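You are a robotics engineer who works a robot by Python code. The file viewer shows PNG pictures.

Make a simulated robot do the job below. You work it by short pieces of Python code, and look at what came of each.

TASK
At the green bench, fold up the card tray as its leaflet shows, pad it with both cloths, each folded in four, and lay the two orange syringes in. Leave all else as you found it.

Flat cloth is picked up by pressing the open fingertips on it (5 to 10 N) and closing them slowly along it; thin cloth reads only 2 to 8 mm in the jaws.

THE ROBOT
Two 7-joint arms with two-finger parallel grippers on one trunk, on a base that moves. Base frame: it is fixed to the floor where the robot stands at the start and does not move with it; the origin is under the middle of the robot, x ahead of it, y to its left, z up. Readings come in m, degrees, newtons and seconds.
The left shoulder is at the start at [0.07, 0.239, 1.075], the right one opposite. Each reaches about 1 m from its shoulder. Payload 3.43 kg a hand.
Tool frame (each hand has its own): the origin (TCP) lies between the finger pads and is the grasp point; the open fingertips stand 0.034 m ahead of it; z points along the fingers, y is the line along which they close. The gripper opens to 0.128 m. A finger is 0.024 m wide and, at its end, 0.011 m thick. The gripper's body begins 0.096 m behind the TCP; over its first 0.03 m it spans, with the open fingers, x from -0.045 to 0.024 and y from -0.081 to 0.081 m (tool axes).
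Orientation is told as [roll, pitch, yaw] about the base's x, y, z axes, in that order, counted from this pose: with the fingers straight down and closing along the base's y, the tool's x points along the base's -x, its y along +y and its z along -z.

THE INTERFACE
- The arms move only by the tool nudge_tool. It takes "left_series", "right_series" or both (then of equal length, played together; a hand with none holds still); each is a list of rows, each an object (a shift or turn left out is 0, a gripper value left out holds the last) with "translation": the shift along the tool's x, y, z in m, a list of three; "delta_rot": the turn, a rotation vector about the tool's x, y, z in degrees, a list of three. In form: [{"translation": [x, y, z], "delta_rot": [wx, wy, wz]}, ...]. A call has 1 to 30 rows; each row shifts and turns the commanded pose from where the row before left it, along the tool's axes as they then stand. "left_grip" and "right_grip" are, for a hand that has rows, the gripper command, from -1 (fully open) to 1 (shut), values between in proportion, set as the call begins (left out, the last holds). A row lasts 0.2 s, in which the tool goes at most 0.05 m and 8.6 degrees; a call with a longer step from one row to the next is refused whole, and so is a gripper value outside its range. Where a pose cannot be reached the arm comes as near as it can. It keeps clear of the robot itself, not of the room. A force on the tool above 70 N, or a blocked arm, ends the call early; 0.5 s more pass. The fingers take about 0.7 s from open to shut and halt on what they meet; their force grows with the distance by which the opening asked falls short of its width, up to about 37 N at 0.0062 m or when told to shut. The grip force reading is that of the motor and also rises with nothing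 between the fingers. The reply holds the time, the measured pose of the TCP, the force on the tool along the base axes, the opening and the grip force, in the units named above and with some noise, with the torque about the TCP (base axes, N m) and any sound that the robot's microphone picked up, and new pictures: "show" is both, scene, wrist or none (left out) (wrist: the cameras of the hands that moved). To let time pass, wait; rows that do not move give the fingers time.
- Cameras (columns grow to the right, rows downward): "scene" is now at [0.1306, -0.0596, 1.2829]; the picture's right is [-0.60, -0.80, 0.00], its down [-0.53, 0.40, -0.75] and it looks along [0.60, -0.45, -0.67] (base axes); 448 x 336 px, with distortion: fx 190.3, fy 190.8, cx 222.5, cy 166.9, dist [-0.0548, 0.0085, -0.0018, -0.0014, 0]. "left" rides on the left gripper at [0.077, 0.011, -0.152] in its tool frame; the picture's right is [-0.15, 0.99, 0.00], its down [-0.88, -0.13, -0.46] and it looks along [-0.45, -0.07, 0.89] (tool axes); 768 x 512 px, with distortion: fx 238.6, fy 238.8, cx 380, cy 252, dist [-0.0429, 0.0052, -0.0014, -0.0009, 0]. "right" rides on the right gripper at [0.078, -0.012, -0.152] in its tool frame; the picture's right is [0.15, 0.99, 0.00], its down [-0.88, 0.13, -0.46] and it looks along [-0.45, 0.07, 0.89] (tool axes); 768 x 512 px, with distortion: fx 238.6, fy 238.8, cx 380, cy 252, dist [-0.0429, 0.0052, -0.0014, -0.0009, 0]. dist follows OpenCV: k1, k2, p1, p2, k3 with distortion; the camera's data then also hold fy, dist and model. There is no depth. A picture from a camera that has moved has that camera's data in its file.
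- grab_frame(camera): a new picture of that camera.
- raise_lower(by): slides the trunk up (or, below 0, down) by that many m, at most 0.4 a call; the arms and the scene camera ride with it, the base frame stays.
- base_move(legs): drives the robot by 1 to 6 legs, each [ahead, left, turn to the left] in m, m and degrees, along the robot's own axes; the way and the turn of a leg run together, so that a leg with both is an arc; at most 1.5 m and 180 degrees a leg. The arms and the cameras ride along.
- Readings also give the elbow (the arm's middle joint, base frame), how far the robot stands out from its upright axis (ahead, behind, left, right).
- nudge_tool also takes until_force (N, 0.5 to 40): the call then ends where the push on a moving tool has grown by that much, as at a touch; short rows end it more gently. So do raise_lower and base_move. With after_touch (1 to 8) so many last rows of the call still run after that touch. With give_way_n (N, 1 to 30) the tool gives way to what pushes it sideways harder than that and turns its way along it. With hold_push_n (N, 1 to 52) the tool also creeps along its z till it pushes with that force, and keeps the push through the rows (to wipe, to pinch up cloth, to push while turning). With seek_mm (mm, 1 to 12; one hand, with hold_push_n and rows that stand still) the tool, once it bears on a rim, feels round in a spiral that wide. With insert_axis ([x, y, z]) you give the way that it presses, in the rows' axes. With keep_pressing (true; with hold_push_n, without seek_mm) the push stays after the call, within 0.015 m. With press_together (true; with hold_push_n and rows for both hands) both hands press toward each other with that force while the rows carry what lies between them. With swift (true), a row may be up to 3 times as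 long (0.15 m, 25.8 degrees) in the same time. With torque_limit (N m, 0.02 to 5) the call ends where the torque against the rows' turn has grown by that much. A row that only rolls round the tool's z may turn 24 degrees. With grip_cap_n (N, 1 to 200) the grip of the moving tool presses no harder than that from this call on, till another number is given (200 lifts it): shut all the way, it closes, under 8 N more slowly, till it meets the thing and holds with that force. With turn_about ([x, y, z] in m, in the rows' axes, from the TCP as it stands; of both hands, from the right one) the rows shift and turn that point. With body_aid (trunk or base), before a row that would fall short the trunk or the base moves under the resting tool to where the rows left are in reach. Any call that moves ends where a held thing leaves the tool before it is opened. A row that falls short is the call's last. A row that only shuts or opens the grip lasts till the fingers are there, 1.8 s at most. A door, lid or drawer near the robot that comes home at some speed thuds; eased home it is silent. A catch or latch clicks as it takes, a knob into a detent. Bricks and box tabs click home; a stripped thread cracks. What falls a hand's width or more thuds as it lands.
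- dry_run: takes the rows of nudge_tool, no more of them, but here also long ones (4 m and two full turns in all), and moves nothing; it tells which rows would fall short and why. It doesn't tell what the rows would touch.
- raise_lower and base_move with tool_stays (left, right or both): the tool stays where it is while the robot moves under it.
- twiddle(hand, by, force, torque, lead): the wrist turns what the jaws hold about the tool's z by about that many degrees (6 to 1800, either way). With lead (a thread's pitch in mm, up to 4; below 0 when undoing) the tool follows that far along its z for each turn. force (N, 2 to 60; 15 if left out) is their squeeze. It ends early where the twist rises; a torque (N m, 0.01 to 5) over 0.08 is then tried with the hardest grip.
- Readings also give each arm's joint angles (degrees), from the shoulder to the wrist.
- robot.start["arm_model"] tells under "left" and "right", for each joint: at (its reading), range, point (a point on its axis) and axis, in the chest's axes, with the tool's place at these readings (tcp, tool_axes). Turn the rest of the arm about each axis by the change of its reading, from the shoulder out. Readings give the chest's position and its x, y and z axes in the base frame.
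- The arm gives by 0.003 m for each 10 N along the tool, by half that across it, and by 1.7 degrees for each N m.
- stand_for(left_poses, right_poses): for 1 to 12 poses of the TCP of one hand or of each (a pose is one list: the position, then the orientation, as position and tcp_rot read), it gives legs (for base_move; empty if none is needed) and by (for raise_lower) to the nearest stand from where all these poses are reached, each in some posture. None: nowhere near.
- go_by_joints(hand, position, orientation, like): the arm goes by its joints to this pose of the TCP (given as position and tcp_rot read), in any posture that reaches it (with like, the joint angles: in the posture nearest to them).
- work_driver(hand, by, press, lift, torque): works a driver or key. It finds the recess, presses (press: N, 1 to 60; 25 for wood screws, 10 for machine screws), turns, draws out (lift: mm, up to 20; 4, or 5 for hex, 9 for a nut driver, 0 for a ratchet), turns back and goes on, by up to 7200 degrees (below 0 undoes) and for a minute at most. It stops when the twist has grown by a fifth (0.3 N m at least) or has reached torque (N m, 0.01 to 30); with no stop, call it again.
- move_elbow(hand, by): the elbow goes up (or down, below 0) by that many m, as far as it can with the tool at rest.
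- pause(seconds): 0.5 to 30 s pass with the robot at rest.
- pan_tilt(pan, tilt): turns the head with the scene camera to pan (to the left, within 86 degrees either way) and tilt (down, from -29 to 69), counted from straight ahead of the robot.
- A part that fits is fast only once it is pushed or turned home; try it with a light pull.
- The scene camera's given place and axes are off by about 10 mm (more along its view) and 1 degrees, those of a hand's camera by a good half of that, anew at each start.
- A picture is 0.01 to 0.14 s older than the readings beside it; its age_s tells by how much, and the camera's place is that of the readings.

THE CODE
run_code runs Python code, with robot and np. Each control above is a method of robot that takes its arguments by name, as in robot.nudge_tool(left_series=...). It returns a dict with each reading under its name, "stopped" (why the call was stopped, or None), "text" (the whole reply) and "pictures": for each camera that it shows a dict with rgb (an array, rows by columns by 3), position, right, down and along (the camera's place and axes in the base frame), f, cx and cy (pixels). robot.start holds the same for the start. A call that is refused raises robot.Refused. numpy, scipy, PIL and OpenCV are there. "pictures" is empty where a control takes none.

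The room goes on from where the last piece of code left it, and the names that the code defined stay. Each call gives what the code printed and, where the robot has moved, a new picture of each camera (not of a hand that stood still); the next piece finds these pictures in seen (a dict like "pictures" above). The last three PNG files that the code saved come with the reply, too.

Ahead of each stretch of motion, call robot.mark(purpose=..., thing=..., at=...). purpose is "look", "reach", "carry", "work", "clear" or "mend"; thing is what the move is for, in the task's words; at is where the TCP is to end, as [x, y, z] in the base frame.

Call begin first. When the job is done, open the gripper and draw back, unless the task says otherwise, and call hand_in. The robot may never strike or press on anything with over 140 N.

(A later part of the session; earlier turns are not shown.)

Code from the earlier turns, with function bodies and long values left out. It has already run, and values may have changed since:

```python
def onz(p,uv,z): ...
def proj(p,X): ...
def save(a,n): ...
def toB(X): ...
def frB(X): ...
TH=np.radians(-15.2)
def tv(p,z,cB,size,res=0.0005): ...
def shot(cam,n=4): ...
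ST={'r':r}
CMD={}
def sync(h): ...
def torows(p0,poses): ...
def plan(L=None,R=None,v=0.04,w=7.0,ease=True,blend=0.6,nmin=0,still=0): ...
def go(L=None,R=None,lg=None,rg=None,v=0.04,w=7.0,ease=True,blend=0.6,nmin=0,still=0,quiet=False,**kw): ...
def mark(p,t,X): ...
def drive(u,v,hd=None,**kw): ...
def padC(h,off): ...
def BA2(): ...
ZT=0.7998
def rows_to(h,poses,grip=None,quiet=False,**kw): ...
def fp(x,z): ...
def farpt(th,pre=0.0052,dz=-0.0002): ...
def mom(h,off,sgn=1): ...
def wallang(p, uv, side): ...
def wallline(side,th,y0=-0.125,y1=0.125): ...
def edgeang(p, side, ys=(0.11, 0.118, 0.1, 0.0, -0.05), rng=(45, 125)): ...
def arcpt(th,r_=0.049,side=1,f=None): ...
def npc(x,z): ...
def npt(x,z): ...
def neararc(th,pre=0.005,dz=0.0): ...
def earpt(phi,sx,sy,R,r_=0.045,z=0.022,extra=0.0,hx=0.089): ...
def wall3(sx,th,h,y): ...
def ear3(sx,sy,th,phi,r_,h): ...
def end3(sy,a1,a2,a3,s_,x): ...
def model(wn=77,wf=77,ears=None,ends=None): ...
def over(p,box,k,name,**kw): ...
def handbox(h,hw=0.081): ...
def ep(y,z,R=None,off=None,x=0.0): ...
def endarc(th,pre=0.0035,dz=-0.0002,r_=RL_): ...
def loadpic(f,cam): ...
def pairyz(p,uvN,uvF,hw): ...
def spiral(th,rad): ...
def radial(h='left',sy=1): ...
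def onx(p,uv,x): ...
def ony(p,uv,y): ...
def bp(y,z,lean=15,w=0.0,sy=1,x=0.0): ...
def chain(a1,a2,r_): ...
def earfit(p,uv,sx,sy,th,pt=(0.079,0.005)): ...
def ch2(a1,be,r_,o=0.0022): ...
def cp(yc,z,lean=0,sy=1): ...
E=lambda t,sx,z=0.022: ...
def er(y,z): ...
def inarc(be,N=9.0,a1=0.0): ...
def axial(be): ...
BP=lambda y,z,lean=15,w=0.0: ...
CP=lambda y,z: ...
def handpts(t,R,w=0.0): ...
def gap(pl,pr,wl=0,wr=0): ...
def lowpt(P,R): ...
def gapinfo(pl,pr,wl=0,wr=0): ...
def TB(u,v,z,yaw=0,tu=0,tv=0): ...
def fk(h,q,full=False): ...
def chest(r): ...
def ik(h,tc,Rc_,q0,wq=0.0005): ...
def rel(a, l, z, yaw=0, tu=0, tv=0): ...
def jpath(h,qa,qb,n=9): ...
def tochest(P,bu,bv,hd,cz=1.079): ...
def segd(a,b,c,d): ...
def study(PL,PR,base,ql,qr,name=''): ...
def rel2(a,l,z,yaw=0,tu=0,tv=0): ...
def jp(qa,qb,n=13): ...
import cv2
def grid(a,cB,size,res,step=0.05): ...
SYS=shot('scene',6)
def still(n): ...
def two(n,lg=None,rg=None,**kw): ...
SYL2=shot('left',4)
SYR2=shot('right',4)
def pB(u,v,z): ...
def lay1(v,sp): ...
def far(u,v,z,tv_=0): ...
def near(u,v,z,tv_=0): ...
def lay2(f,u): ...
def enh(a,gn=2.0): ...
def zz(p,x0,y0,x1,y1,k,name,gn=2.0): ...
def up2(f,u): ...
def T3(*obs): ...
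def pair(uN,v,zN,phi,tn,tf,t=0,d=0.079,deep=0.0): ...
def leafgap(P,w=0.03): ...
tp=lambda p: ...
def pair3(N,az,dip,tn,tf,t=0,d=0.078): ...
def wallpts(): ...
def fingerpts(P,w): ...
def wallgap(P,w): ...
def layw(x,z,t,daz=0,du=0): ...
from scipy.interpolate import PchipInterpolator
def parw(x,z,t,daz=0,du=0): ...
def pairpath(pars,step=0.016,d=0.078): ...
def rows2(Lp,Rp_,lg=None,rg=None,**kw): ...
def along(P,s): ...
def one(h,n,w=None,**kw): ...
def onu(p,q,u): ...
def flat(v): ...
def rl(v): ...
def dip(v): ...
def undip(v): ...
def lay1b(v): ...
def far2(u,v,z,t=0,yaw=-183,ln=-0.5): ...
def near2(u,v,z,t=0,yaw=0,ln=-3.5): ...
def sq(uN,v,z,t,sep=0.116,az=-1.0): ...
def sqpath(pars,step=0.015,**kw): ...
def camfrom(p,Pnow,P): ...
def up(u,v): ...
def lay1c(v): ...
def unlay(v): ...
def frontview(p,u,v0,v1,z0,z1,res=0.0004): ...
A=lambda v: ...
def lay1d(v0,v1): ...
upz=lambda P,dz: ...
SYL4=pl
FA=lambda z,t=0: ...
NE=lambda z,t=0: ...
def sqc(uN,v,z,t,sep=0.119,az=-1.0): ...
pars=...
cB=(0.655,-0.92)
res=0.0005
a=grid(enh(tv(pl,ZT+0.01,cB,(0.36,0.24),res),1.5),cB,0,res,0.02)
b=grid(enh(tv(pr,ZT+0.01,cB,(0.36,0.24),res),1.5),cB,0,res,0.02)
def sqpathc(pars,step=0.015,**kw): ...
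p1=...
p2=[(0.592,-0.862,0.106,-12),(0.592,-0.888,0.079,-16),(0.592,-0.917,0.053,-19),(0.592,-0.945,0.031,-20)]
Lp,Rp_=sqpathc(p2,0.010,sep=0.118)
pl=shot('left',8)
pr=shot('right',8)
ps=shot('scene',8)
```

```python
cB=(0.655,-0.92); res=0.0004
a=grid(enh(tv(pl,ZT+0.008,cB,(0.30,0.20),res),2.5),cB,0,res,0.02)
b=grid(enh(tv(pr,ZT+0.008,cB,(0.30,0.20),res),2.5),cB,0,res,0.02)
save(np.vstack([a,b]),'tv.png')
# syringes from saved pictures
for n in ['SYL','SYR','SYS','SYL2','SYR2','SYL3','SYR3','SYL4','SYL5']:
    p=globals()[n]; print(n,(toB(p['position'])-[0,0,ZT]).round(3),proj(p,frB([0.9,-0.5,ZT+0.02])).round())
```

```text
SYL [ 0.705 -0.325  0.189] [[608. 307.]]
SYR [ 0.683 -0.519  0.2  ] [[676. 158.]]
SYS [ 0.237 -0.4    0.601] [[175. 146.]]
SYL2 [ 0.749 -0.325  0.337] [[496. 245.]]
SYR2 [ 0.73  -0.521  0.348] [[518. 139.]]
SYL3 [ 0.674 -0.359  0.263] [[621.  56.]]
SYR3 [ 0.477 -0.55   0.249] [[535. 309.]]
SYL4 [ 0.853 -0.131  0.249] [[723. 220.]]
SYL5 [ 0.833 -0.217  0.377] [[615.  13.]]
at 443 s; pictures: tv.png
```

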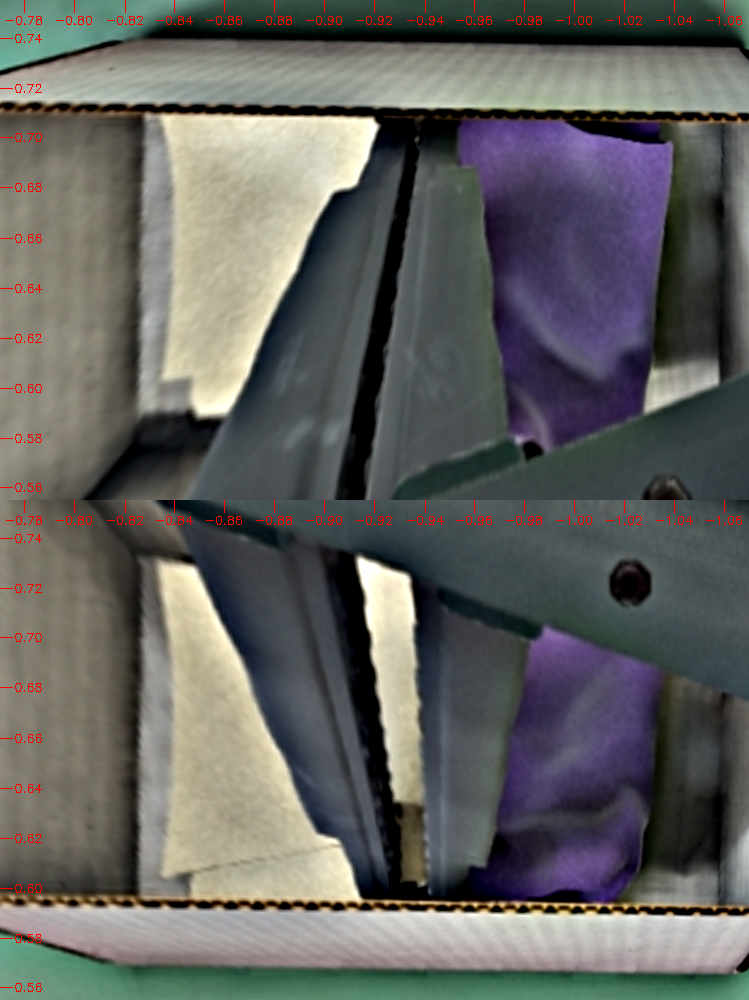

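```python
cB=(0.905,-0.505); res=0.0003
ims=[]
for n in ['SYR2','SYL3','SYR','SYL2','SYL5','SYL4']:
    p=globals()[n]
    a=grid(enh(tv(p,ZT+0.022,cB,(0.14,0.17),res),1.5),cB,0,res,0.02); cv2.putText(a,n,(60,550),0,0.7,(0,0,255),2); ims.append(a)
save(np.vstack([np.hstack(ims[:3]),np.hstack(ims[3:])]),'tv.png')
```

```text
at 443 s; pictures: tv.png
```

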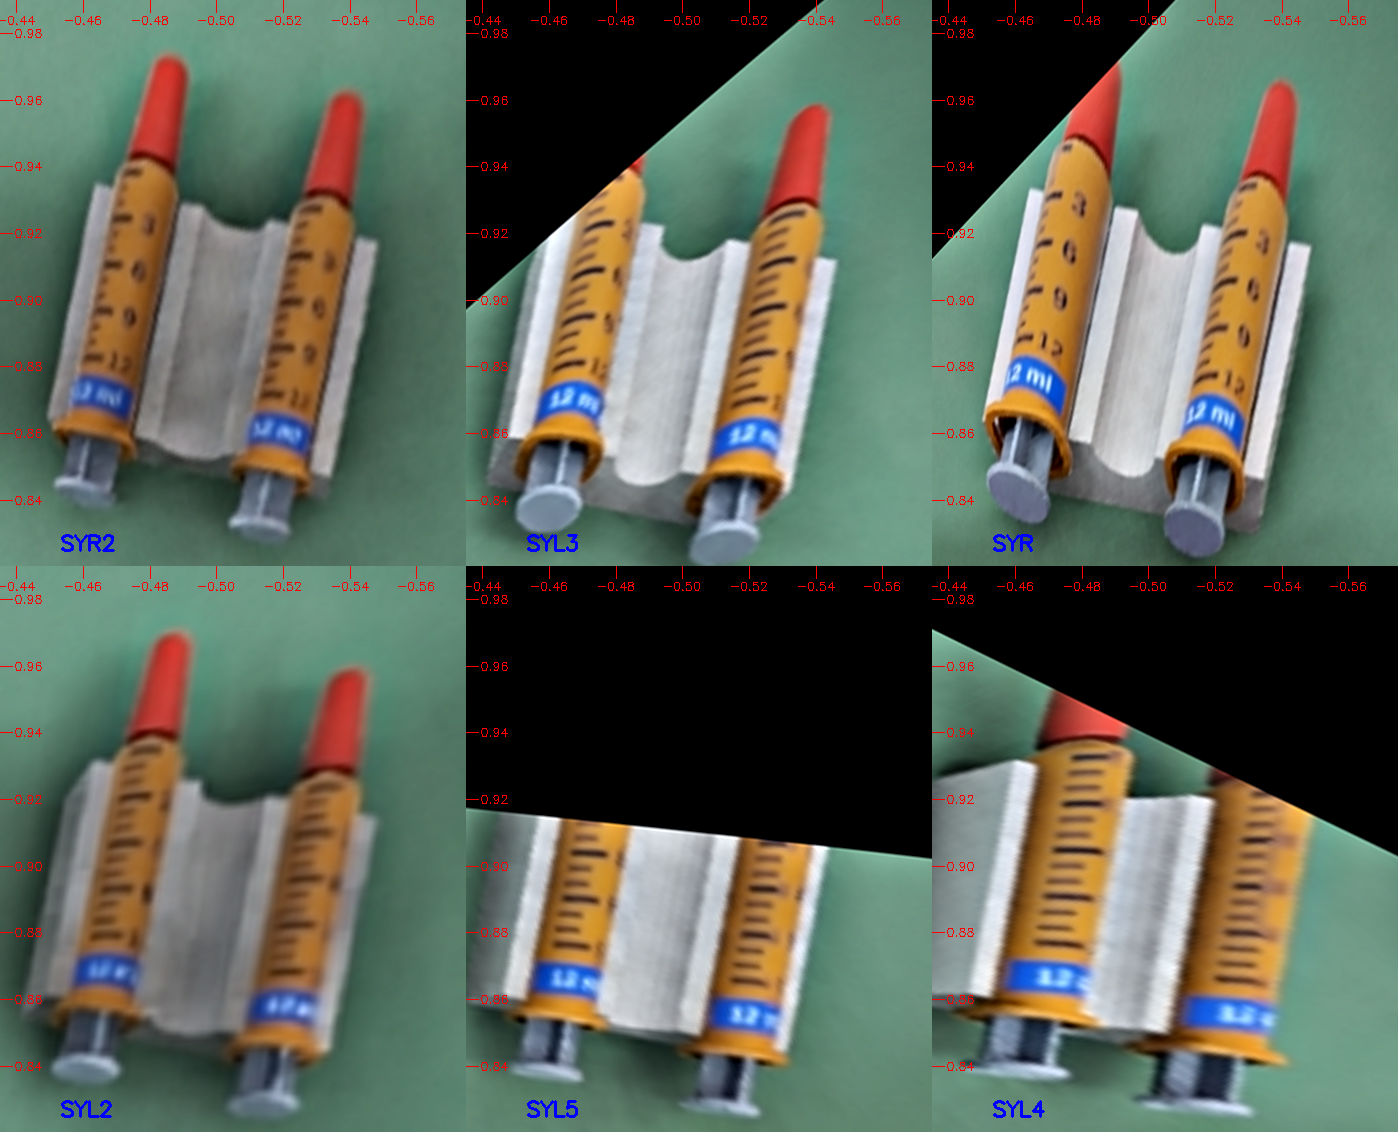

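```python
ps=shot('scene',12)
zz(ps,0,40,200,230,5,'a.png',1.5); zz(SYS,80,20,280,200,5,'b.png',1.5)
save(np.vstack([np.clip(SYR2['rgb'],0,255).astype(np.uint8),np.clip(SYL2['rgb'],0,255).astype(np.uint8)]),'w.png')
```

```text
at 443 s; pictures: a.png, b.png, w.png
```

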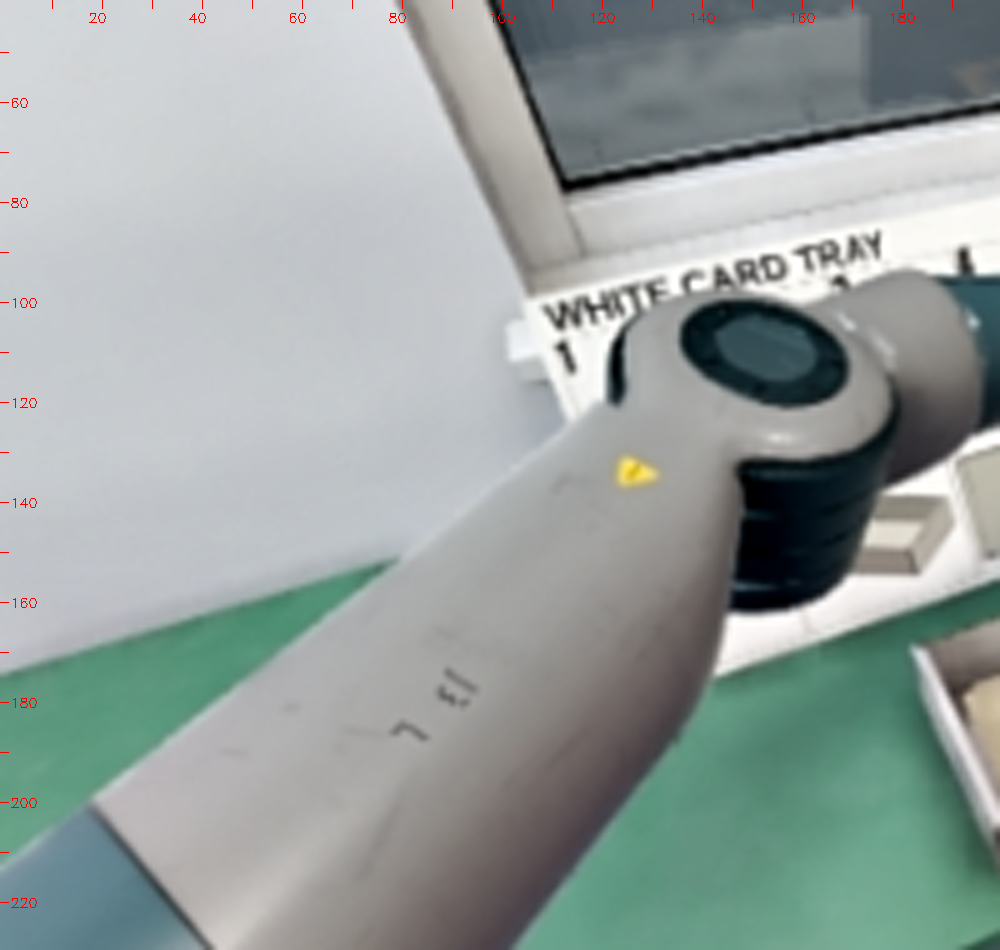

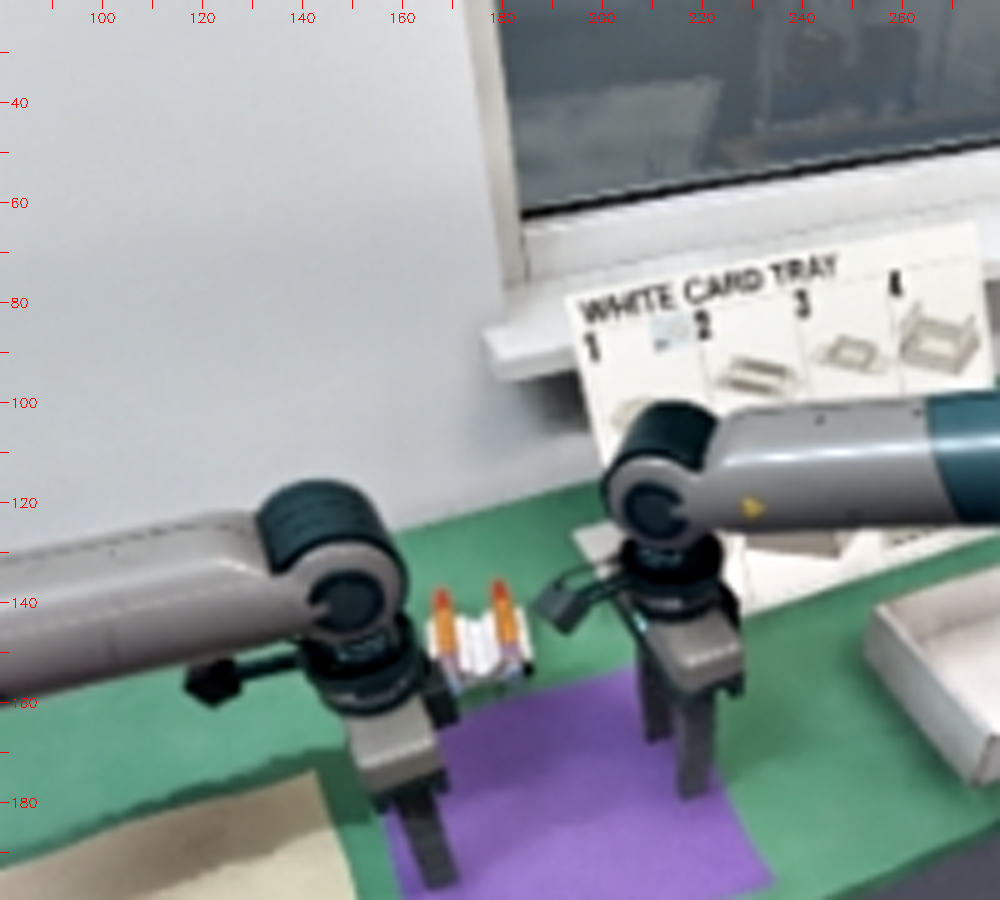

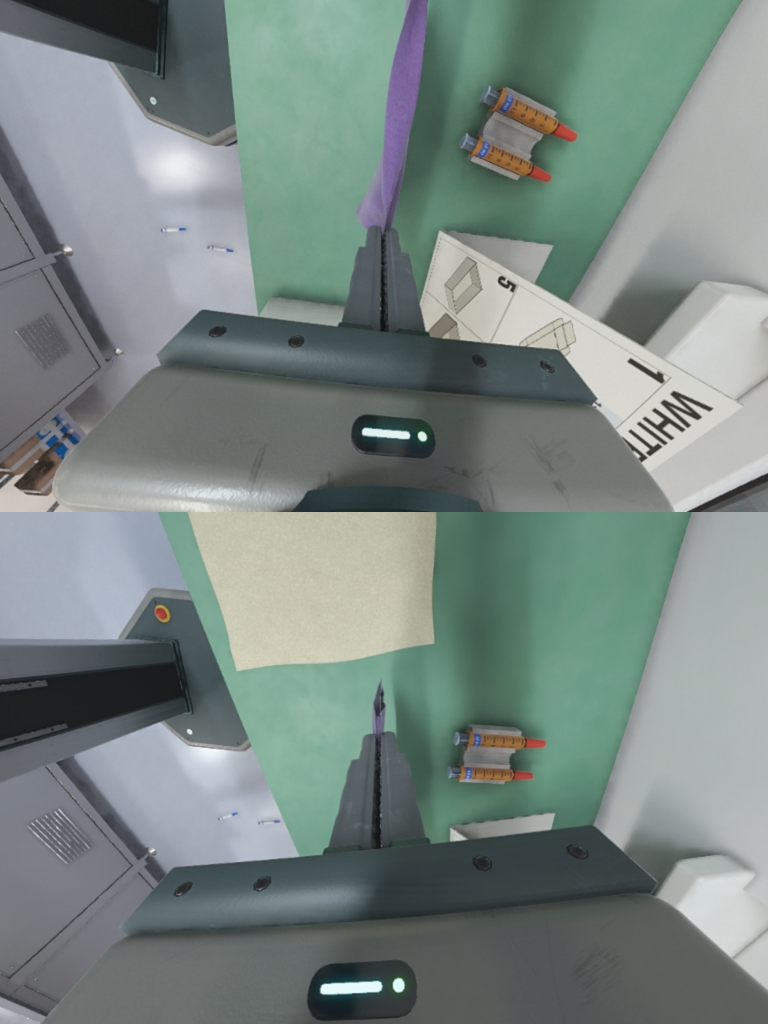

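```python
print('sill top front-left',T3((SYR2,(716,284)),(SYL2,(691,857-512))))
print('sill top at wall',T3((SYR2,(766,296)),(SYL2,(722,856-512))))
print('bench back',[(toB(onz(SYL2,q,ZT))).round(3) for q in[(690,5),(597,305)]])
print('leaflet foot',[(toB(onz(SYR2,q,ZT))).round(3) for q in[(441,231),(553,245)]])
print('leaflet top left',T3((SYR2,(742,407)),(SYS,(192.5,78.5))))
bs=toB(list(ST['r']['robot x, y, heading'][:2])+[0]); base=(bs[0],bs[1],ST['r']['robot x, y, heading'][2]-np.degrees(TH),ST['r']['chest position'][2]); print(base)
ql=np.array(ST['r']['left_joint angles']); qr=np.array(ST['r']['right_joint angles'])
PARK=TB(0.53,-1.09,0.19,0,0,0)
for nm,P in [('mid',TB(0.76,-0.80,0.15,-183)),('hovR',TB(0.932,-0.534,0.07,-191)),('gR',TB(0.932,-0.534,0.0135,-191)),('gL',TB(0.943,-0.481,0.0135,-191)),('plP',TB(0.696,-1.005,0.02,-181)),('plC',TB(0.696,-0.87,0.02,-181))]:
    ql,qr=study(P,PARK,base,ql,qr,nm); print('    leaf',round(leafgap(P,0.034),3),'wall',wallgap(P,0.034))
print(robot.start['arm_model']['left'] if False else '')
```

```text
sill top front-left (array([ 1.0966, -0.6026,  0.1513]), [3.6, 3.2])
sill top at wall (array([ 1.1287, -0.6005,  0.1626]), [14.1, 12.0])
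bench back [array([ 1.106, -0.244,  0.8  ]), array([ 1.114, -0.666,  0.8  ])]
leaflet foot [array([ 0.842, -0.643,  0.8  ]), array([ 1.031, -0.639,  0.8  ])]
leaflet top left (array([ 0.9875, -0.6401,  0.2645]), [0.0, 0.0])
(np.float64(0.1289289442390236), np.float64(-0.6732488301790139), np.float64(-16.1), 1.2053)
mid      L [  99   19 -103   88  100  -81 -100] 0.0 R [ 116   55 -115  122  -79   79 -133] 0.0 d [0.37  0.372 0.372] gap 0.239 elb z 0.47 0.52
    leaf 0.13 wall 0.0854
hovR     L [  92   38 -106   67   97  -77 -147] 0.0 R [ 116   55 -115  122  -79   79 -133] 0.0 d [0.686 0.696 0.696] gap 0.554 elb z 0.41 0.52
    leaf 0.037 wall 0.3078
gR       L [  87   37 -106   65   96  -73 -148] 0.0 R [ 116   55 -115  122  -79   79 -133] 0.0 d [0.687 0.708 0.708] gap 0.564 elb z 0.38 0.52
    leaf 0.037 wall 0.2876
gL       L [  87   41 -106   62   96  -73 -154] 0.0 R [ 116   55 -115  122  -79   79 -133] 0.0 d [0.736 0.757 0.752] gap 0.611 elb z 0.38 0.52
    leaf 0.09 wall 0.3364
plP      L [  86  -11 -106   57   95  -76  -97] 0.0 R [ 116   55 -115  122  -79   79 -133] 0.0 d [0.19  0.252 0.252] gap 0.082 elb z 0.37 0.52
    leaf 0.13 wall 0.0236
plC      L [  90    9 -108   86   91  -72  -87] 0.0 R [ 116   55 -115  122  -79   79 -133] 0.0 d [0.278 0.324 0.324] gap 0.157 elb z 0.39 0.52
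    leaf 0.13 wall 0.0164
at 443 s; pictures: none, as the robot has not moved
```

```python
PL0=CMD['left']; PR0=CMD['right']
HOV1=TB(0.932,-0.534,0.07,-191)
Lw=[along(PL0,0.003)+(0.001,),along(PL0,0.06)+(0.02,),TB(0.725,-0.93,0.135,-181,2,-9),TB(0.775,-0.64,0.135,-186),TB(0.88,-0.535,0.105,-190),HOV1]
Rw=[along(PR0,0.003)+(0.001,),along(PR0,0.06)+(0.02,),TB(0.575,-1.01,0.14,-1,0,-12),PARK]
Lp=plan(L=Lw,v=0.04)['left']; Rp_=plan(R=Rw,v=0.03)['right']; print(len(Lp),len(Rp_))
Rp_=Rp_+[Rp_[-1]]*(len(Lp)-len(Rp_))
print('gap',[float(round(gap(a,b,0.023,0.023),3)) for a,b in zip(Lp,Rp_)][:14])
print('leaf',[float(round(leafgap(a,0.023),3)) for a in Lp])
print('wallL',[wallgap(a,0.023) for a in Lp][:14]); print('wallR',[wallgap(a,0.023) for a in Rp_][:12])
print(robot.dry_run(left_series=torows(CMD['left'],Lp),right_series=torows(CMD['right'],Rp_))['text'])
```

```text
22 13
gap [0.024, 0.024, 0.024, 0.024, 0.025, 0.026, 0.032, 0.054, 0.083, 0.126, 0.172, 0.221, 0.264, 0.299]
leaf [0.101, 0.102, 0.102, 0.106, 0.113, 0.122, 0.133, 0.147, 0.149, 0.144, 0.139, 0.133, 0.127, 0.121, 0.115, 0.106, 0.086, 0.067, 0.052, 0.052, 0.045, 0.037]
wallL [0.0119, 0.0119, 0.0118, 0.012, 0.012, 0.0125, 0.0293, 0.0562, 0.0666, 0.0672, 0.0678, 0.0692, 0.0841, 0.1109]
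wallR [0.0095, 0.0095, 0.0096, 0.0097, 0.01, 0.0109, 0.0252, 0.0468, 0.0685, 0.0855, 0.1026, 0.1199]
every row is in reach
at 443 s; pictures: scene
```

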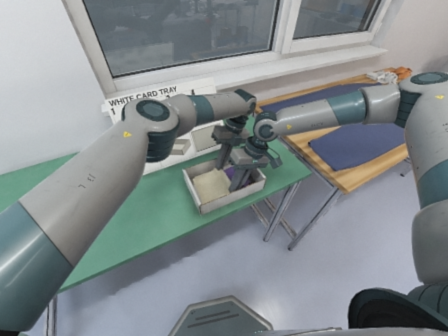

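```python
Lw=[along(PL0,0.003)+(0.001,),along(PL0,0.06)+(0.02,),TB(0.725,-0.93,0.135,-181,2,-9),TB(0.75,-0.79,0.14,-183.5)]
Lp=plan(L=Lw,v=0.035)['left']; Rp_=plan(R=Rw,v=0.03)['right']; n=max(len(Lp),len(Rp_)); print(len(Lp),len(Rp_))
Lp+= [Lp[-1]]*(n-len(Lp)); Rp_+=[Rp_[-1]]*(n-len(Rp_))
mark('clear','cream cloth',PARK)
r=rows2(Lp,Rp_,lg=0.021,rg=0.024,grip_cap_n=200)
pl=shot('left',8); pr=shot('right',8); ps=shot('scene',8); CL,CR,CS=pl,pr,ps
cB=(0.655,-0.94); res=0.0004
a=grid(enh(tv(pl,ZT+0.012,cB,(0.30,0.20),res),2),cB,0,res,0.02)
b=grid(enh(tv(pr,ZT+0.012,cB,(0.30,0.20),res),2),cB,0,res,0.02)
save(np.vstack([a,b]),'tv.png'); zz(ps,170,130,280,225,8,'c.png',1.5)
```

```text
13 13
left tipB [ 0.7497 -0.791   0.9398] tipC [ 95.6 149.  140. ] rpyB [  0.    0.2 176.5] F [ 0.1 -0.2  0. ] w 0.0207 0.0 err [-0.4 -1.  -0. ] q [ 90  21 -88  92  89 -92 -97]
right tipB [ 0.5298 -1.0902  0.9903] tipC [-119.7 -153.5  190.5] rpyB [-0.  -0.1  0. ] F [0.2 0.1 0.2] w 0.0237 0.1 err [-0.2 -0.2  0.5] q [ 118   55 -116  123  -78   79 -133]
time_s: 447.9 | left joints allow a turn about the tool's z of: [70.0, -270.0] | right joints allow a turn about the tool's z of: [310.0, -40.0] | stopped: None
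at 448 s; pictures: scene, right, left, tv.png, c.png
```

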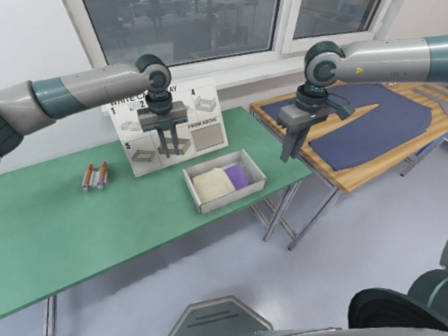

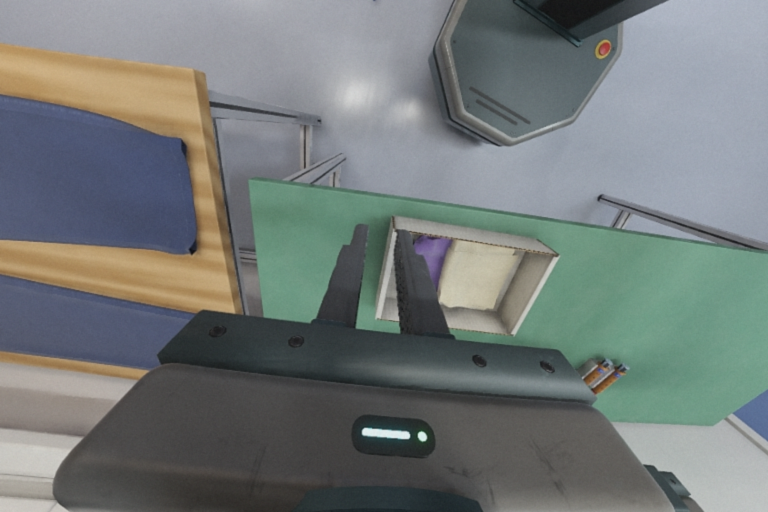

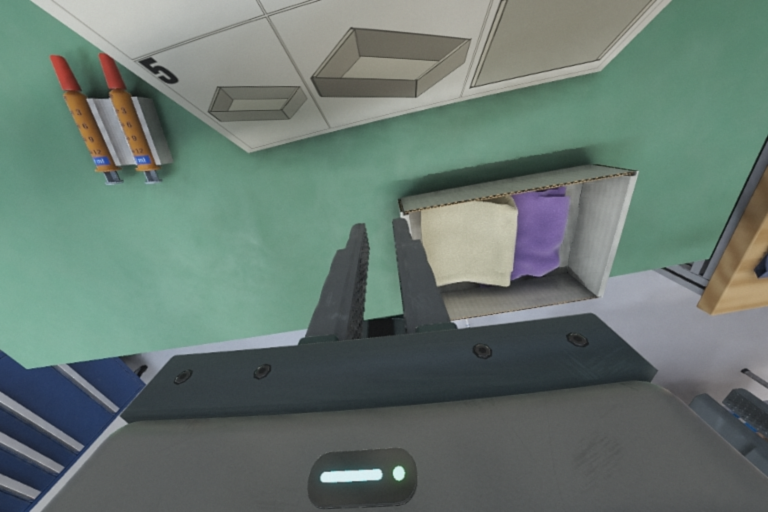

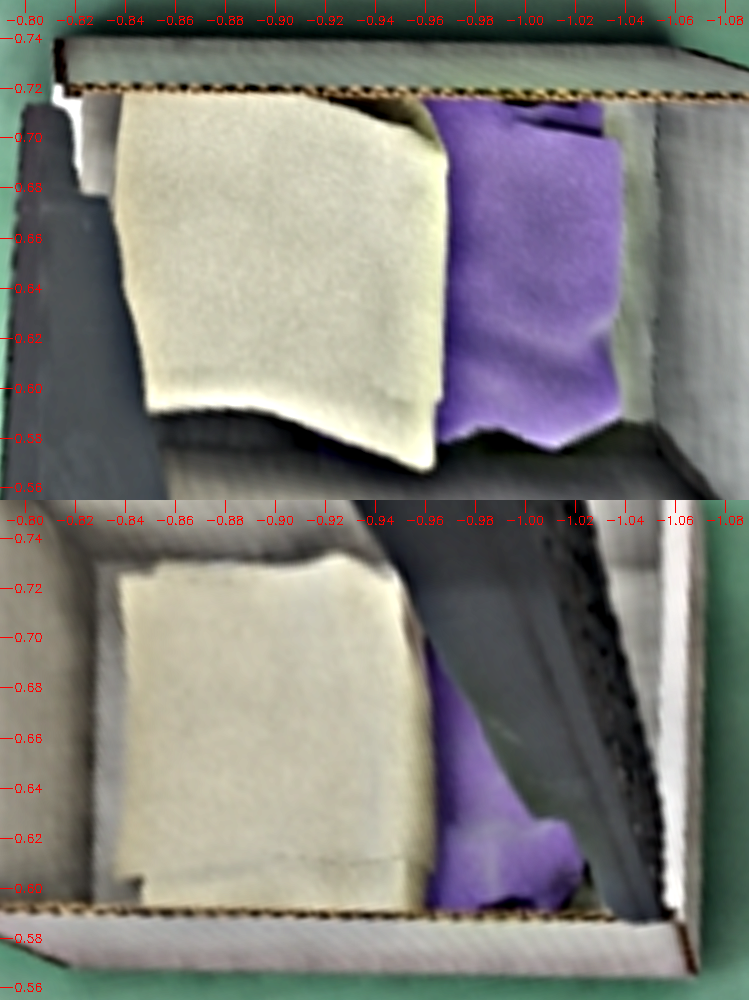

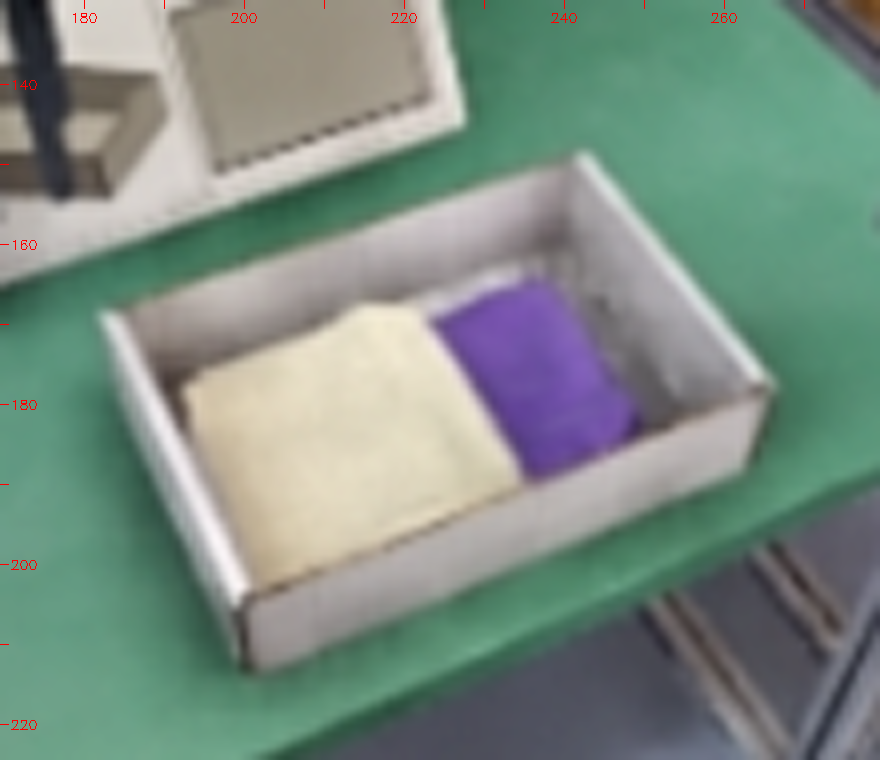

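```python
Lw=[TB(0.785,-0.64,0.135,-187),TB(0.875,-0.54,0.105,-190),HOV1]
Lp=plan(L=Lw,v=0.04)['left']; print(min(leafgap(a,0.034) for a in Lp))
mark('reach','orange syringe',TB(0.932,-0.534,0.0135,-191))
r=go(L=Lw,lg=0.034,v=0.04)
pl=shot('left',8); H1=pl
cB=(0.905,-0.505); res=0.0002
a=grid(enh(tv(pl,ZT+0.021,cB,(0.14,0.17),res),1.5),cB,0,res,0.01); save(a,'tv.png')
zz(pl,290,170,450,300,7,'a.png',1.5)
```

```text
0.03746457991138742
left tipB [ 0.9321 -0.5337  0.8703] tipC [273.9 409.1  70.5] rpyB [  0.    0.2 169.2] F [-1.   0.3  0.4] w 0.0339 0.0 err [-0.1  0.3  0.5] q [  84   39  -89   68   86  -86 -146]
time_s: 451.0 | left joints allow a turn about the tool's z of: [20.0, -320.0] | stopped: None
at 451 s; pictures: scene, left, tv.png, a.png
```

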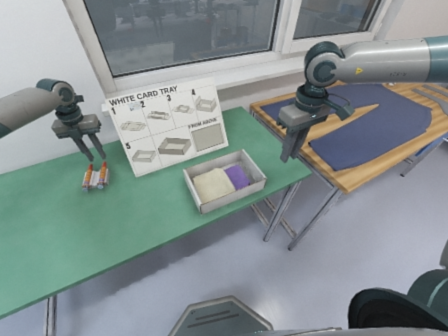

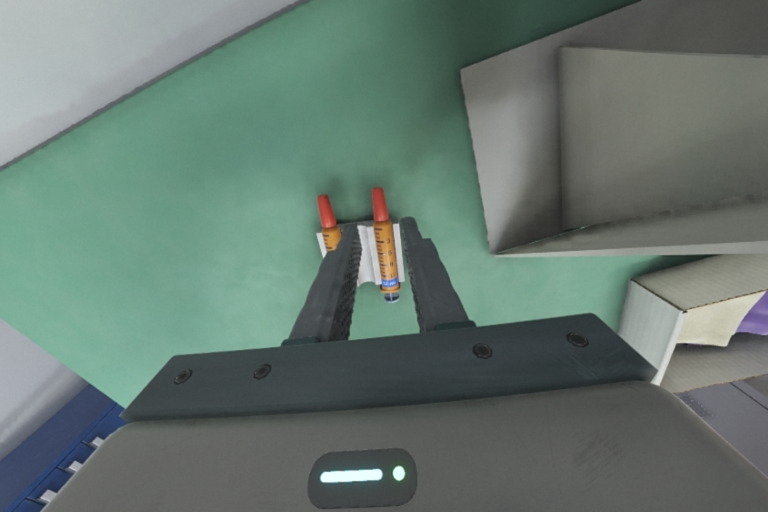

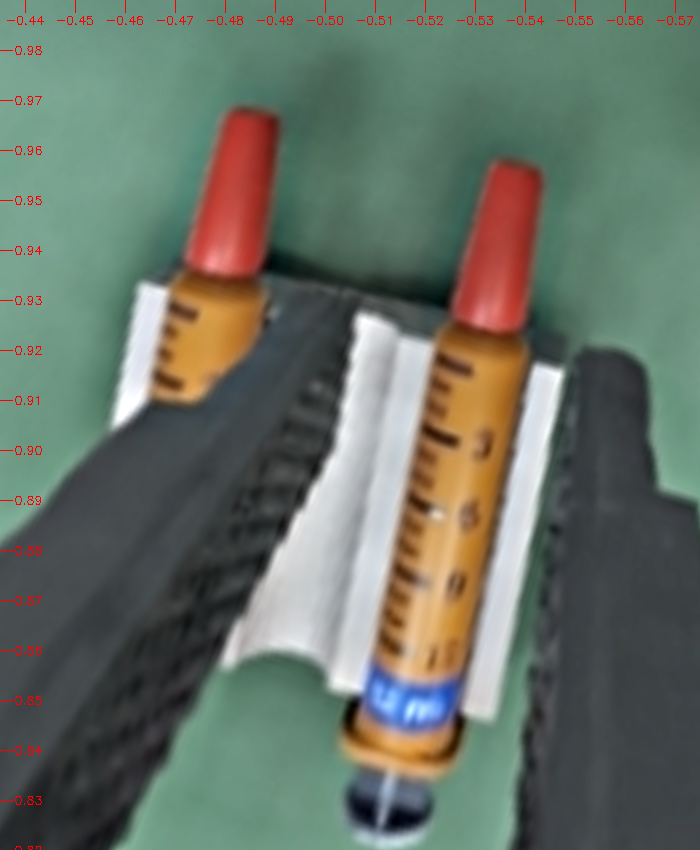

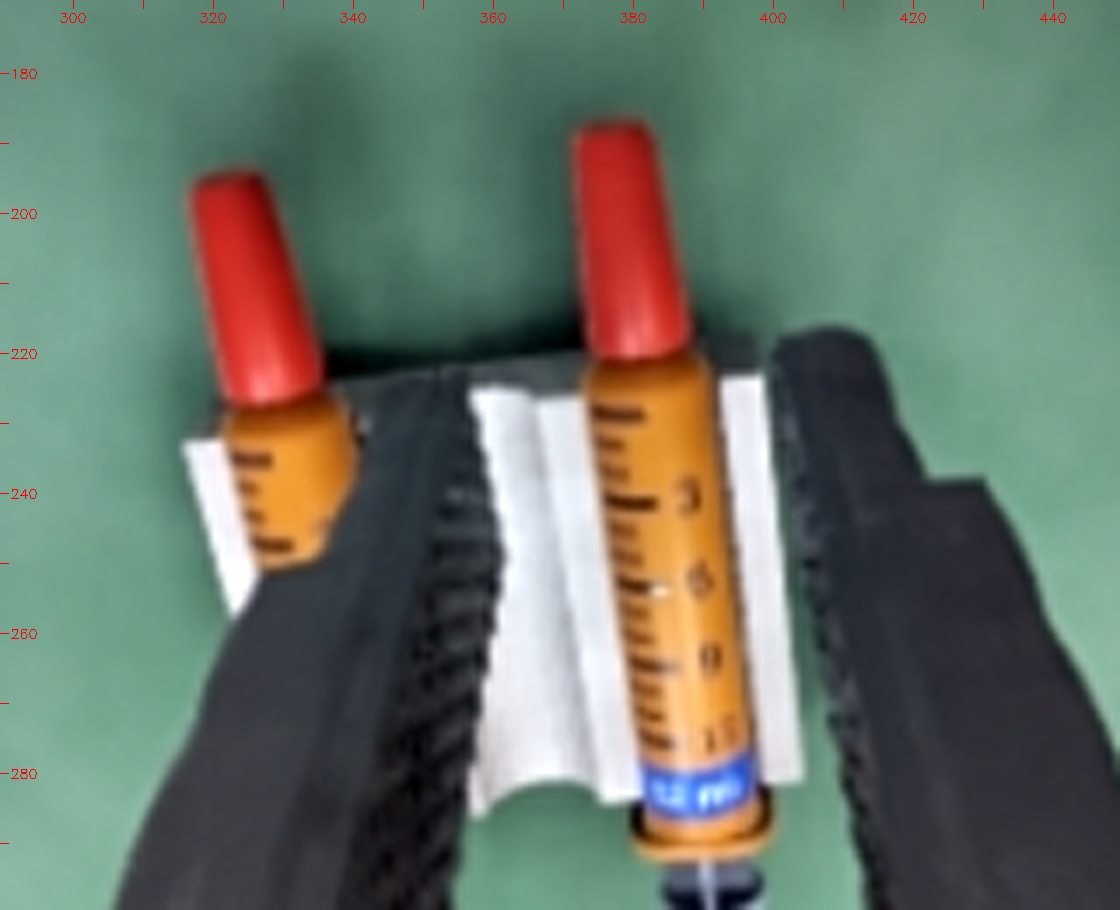

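```python
H1=shot('left',16)
zz(CL,40,45,185,195,7,'a.png',1.5); zz(H1,305,175,425,315,8,'b.png',1.5)
ims=[]
for p in [H1,CL,SYL4]:
    ims.append(grid(enh(tv(p,ZT+0.02,(0.895,-0.515),(0.10,0.16),0.0002),1.5),(0.895,-0.515),0,0.0002,0.01))
save(np.hstack(ims),'tv.png')
print((toB(H1['position'])-[0,0,ZT]).round(4),(toB(CL['position'])-[0,0,ZT]).round(4))
```

```text
[ 1.0026 -0.5575  0.2509] [ 0.8226 -0.8056  0.3207]
at 451 s; pictures: a.png, b.png, tv.png
```

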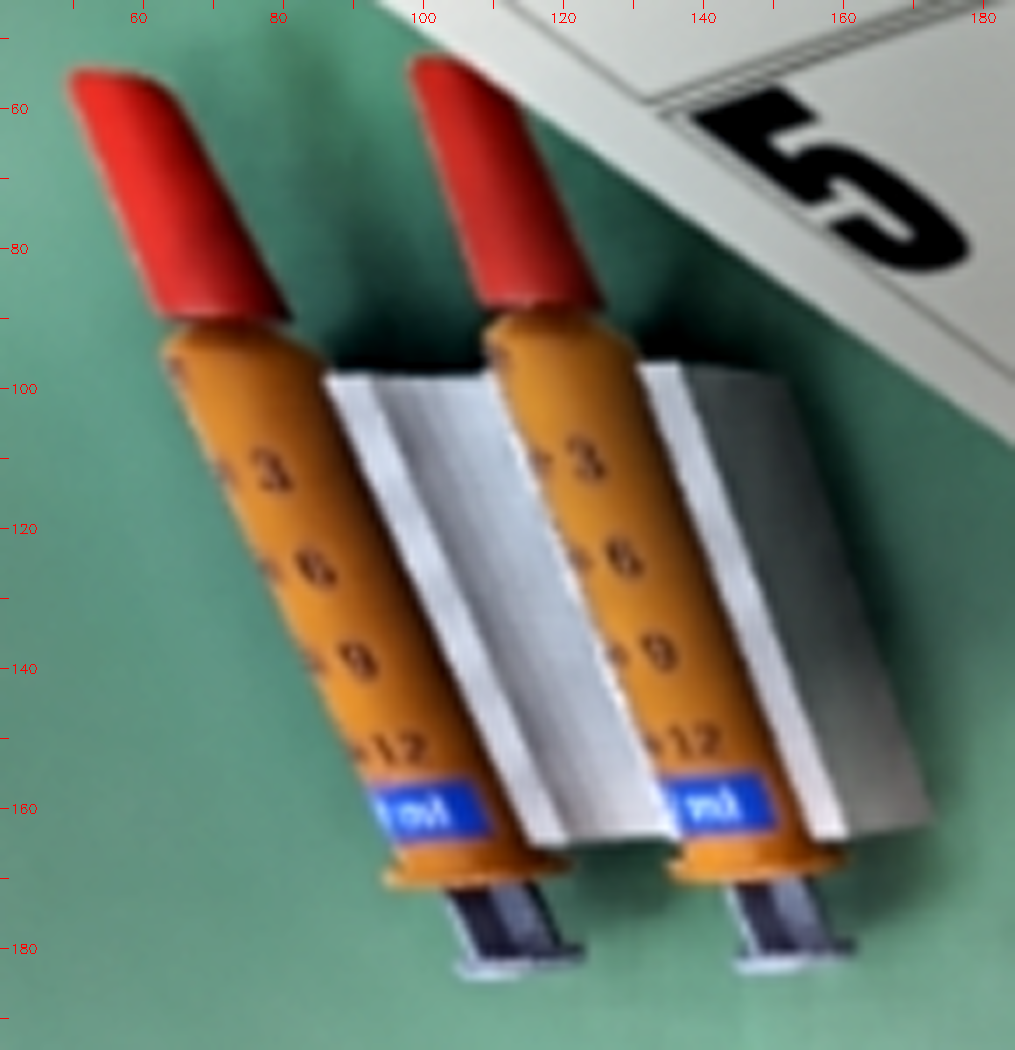

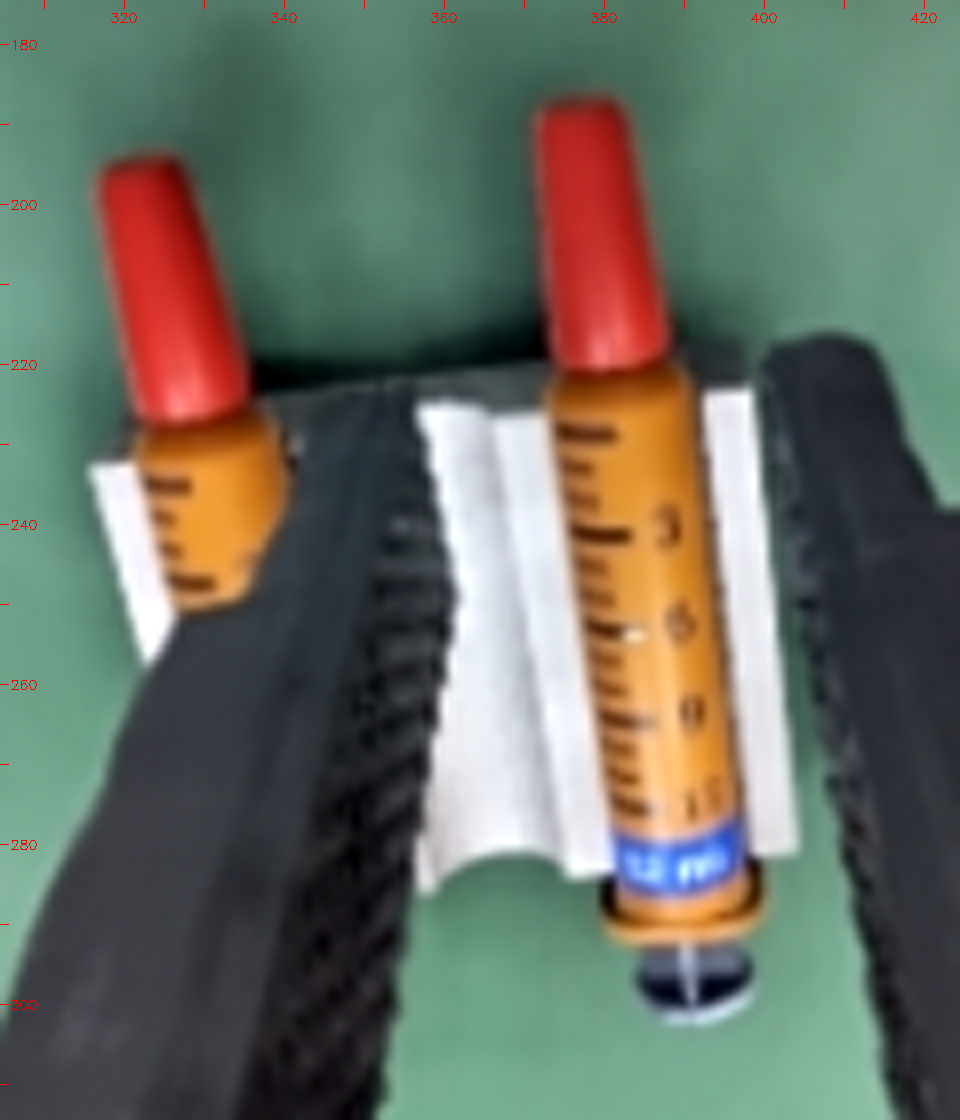

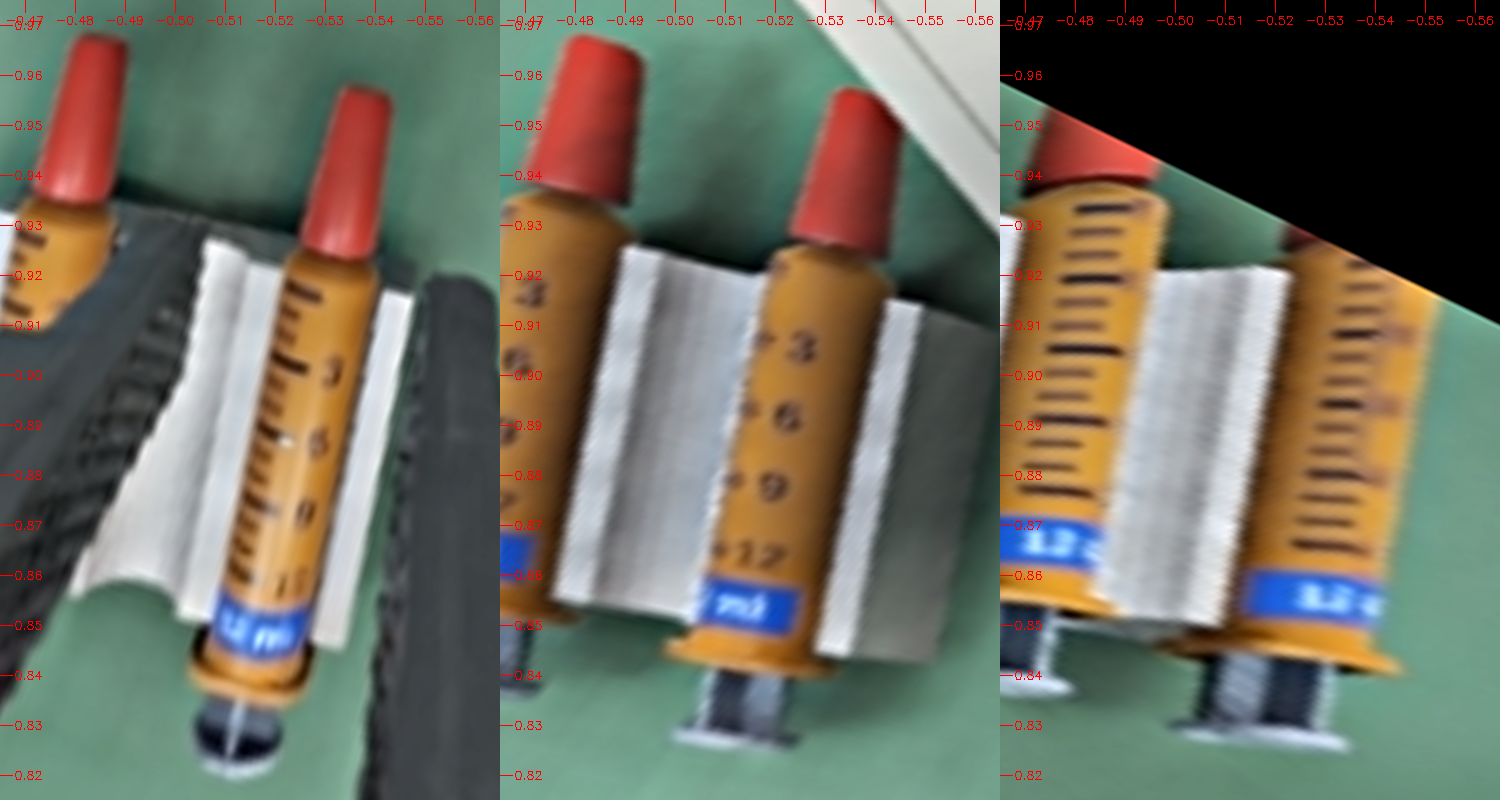

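```python
sync('left')
G1=lambda z:TB(0.887,-0.5241,z,-191.4)
Lw=[TB(0.892,-0.5251,0.044,-191.4),G1(0.0208)+(0.01,)]
print(min(leafgap(a,0.03) for a in plan(L=Lw,v=0.025)['left']))
mark('reach','orange syringe',G1(0.02))
r=go(L=Lw,lg=0.027,v=0.025)
pl=shot('left',8); zz(pl,320,120,450,300,6,'a.png',1.5)
```

```text
0.041037034696330764
left tipB [ 0.8871 -0.5248  0.8212] tipC [228.8 417.3  21.4] rpyB [  0.    0.1 168.7] F [-0.4 -0.2  0.2] w 0.0267 0.0 err [ 0.  -0.7  0.6] q [  79   44  -89   79   83  -82 -140]
time_s: 452.8 | left joints allow a turn about the tool's z of: [30.0, -310.0] | stopped: None
at 453 s; pictures: scene, left, a.png
```

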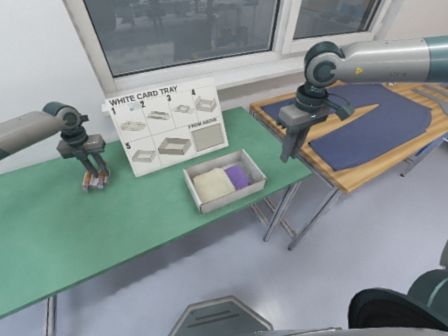

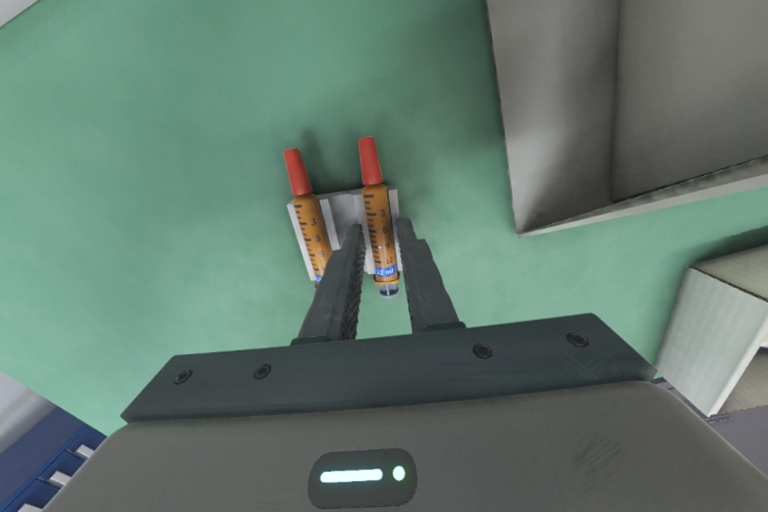

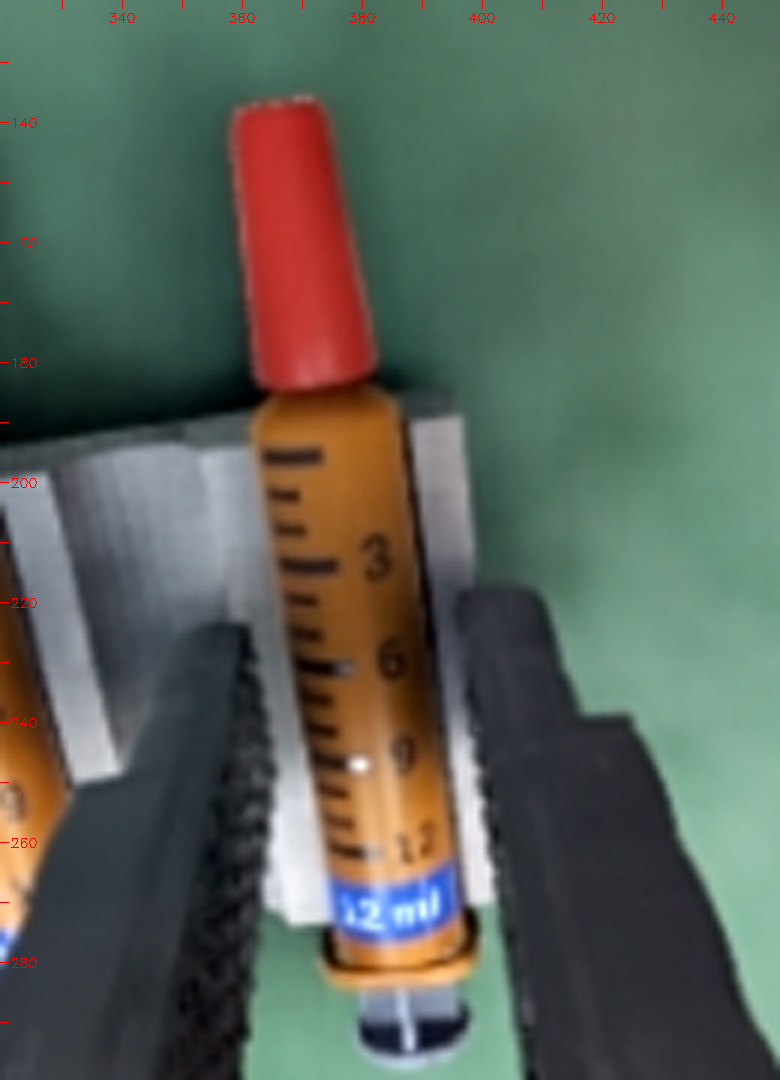

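```python
r=one('left',4,0.0235,hold_push_n=3)
print(toB(tp(CMD['left']))[2]-ZT)
if toB(tp(CMD['left']))[2]-ZT>0.0165 and toB(r['left_ft_force'])[2]>1.0:
    r=one('left',4,0.0,grip_cap_n=15)
pl=shot('left',8); zz(pl,320,120,450,300,6,'a.png',1.5)
```

```text
left tipB [ 0.887  -0.5248  0.8199] tipC [228.7 417.4  20.1] rpyB [  0.1   0.1 168.2] F [-0.8  0.6  4.3] w 0.0237 0.1 err [0. 0. 0.] q [  79   44  -89   79   83  -82 -140]
time_s: 453.7 | left joints allow a turn about the tool's z of: [30.0, -310.0] | stopped: None
0.020100103569817618
left tipB [ 0.887  -0.5251  0.8199] tipC [228.7 417.   20.1] rpyB [  0.1  -0.1 168.3] F [-0.7  0.7  4.6] w 0.018 13.8 err [0. 0. 0.] q [  79   44  -89   79   84  -82 -141]
time_s: 455.1 | left joints allow a turn about the tool's z of: [30.0, -310.0] | stopped: None
at 455 s; pictures: scene, left, a.png
```

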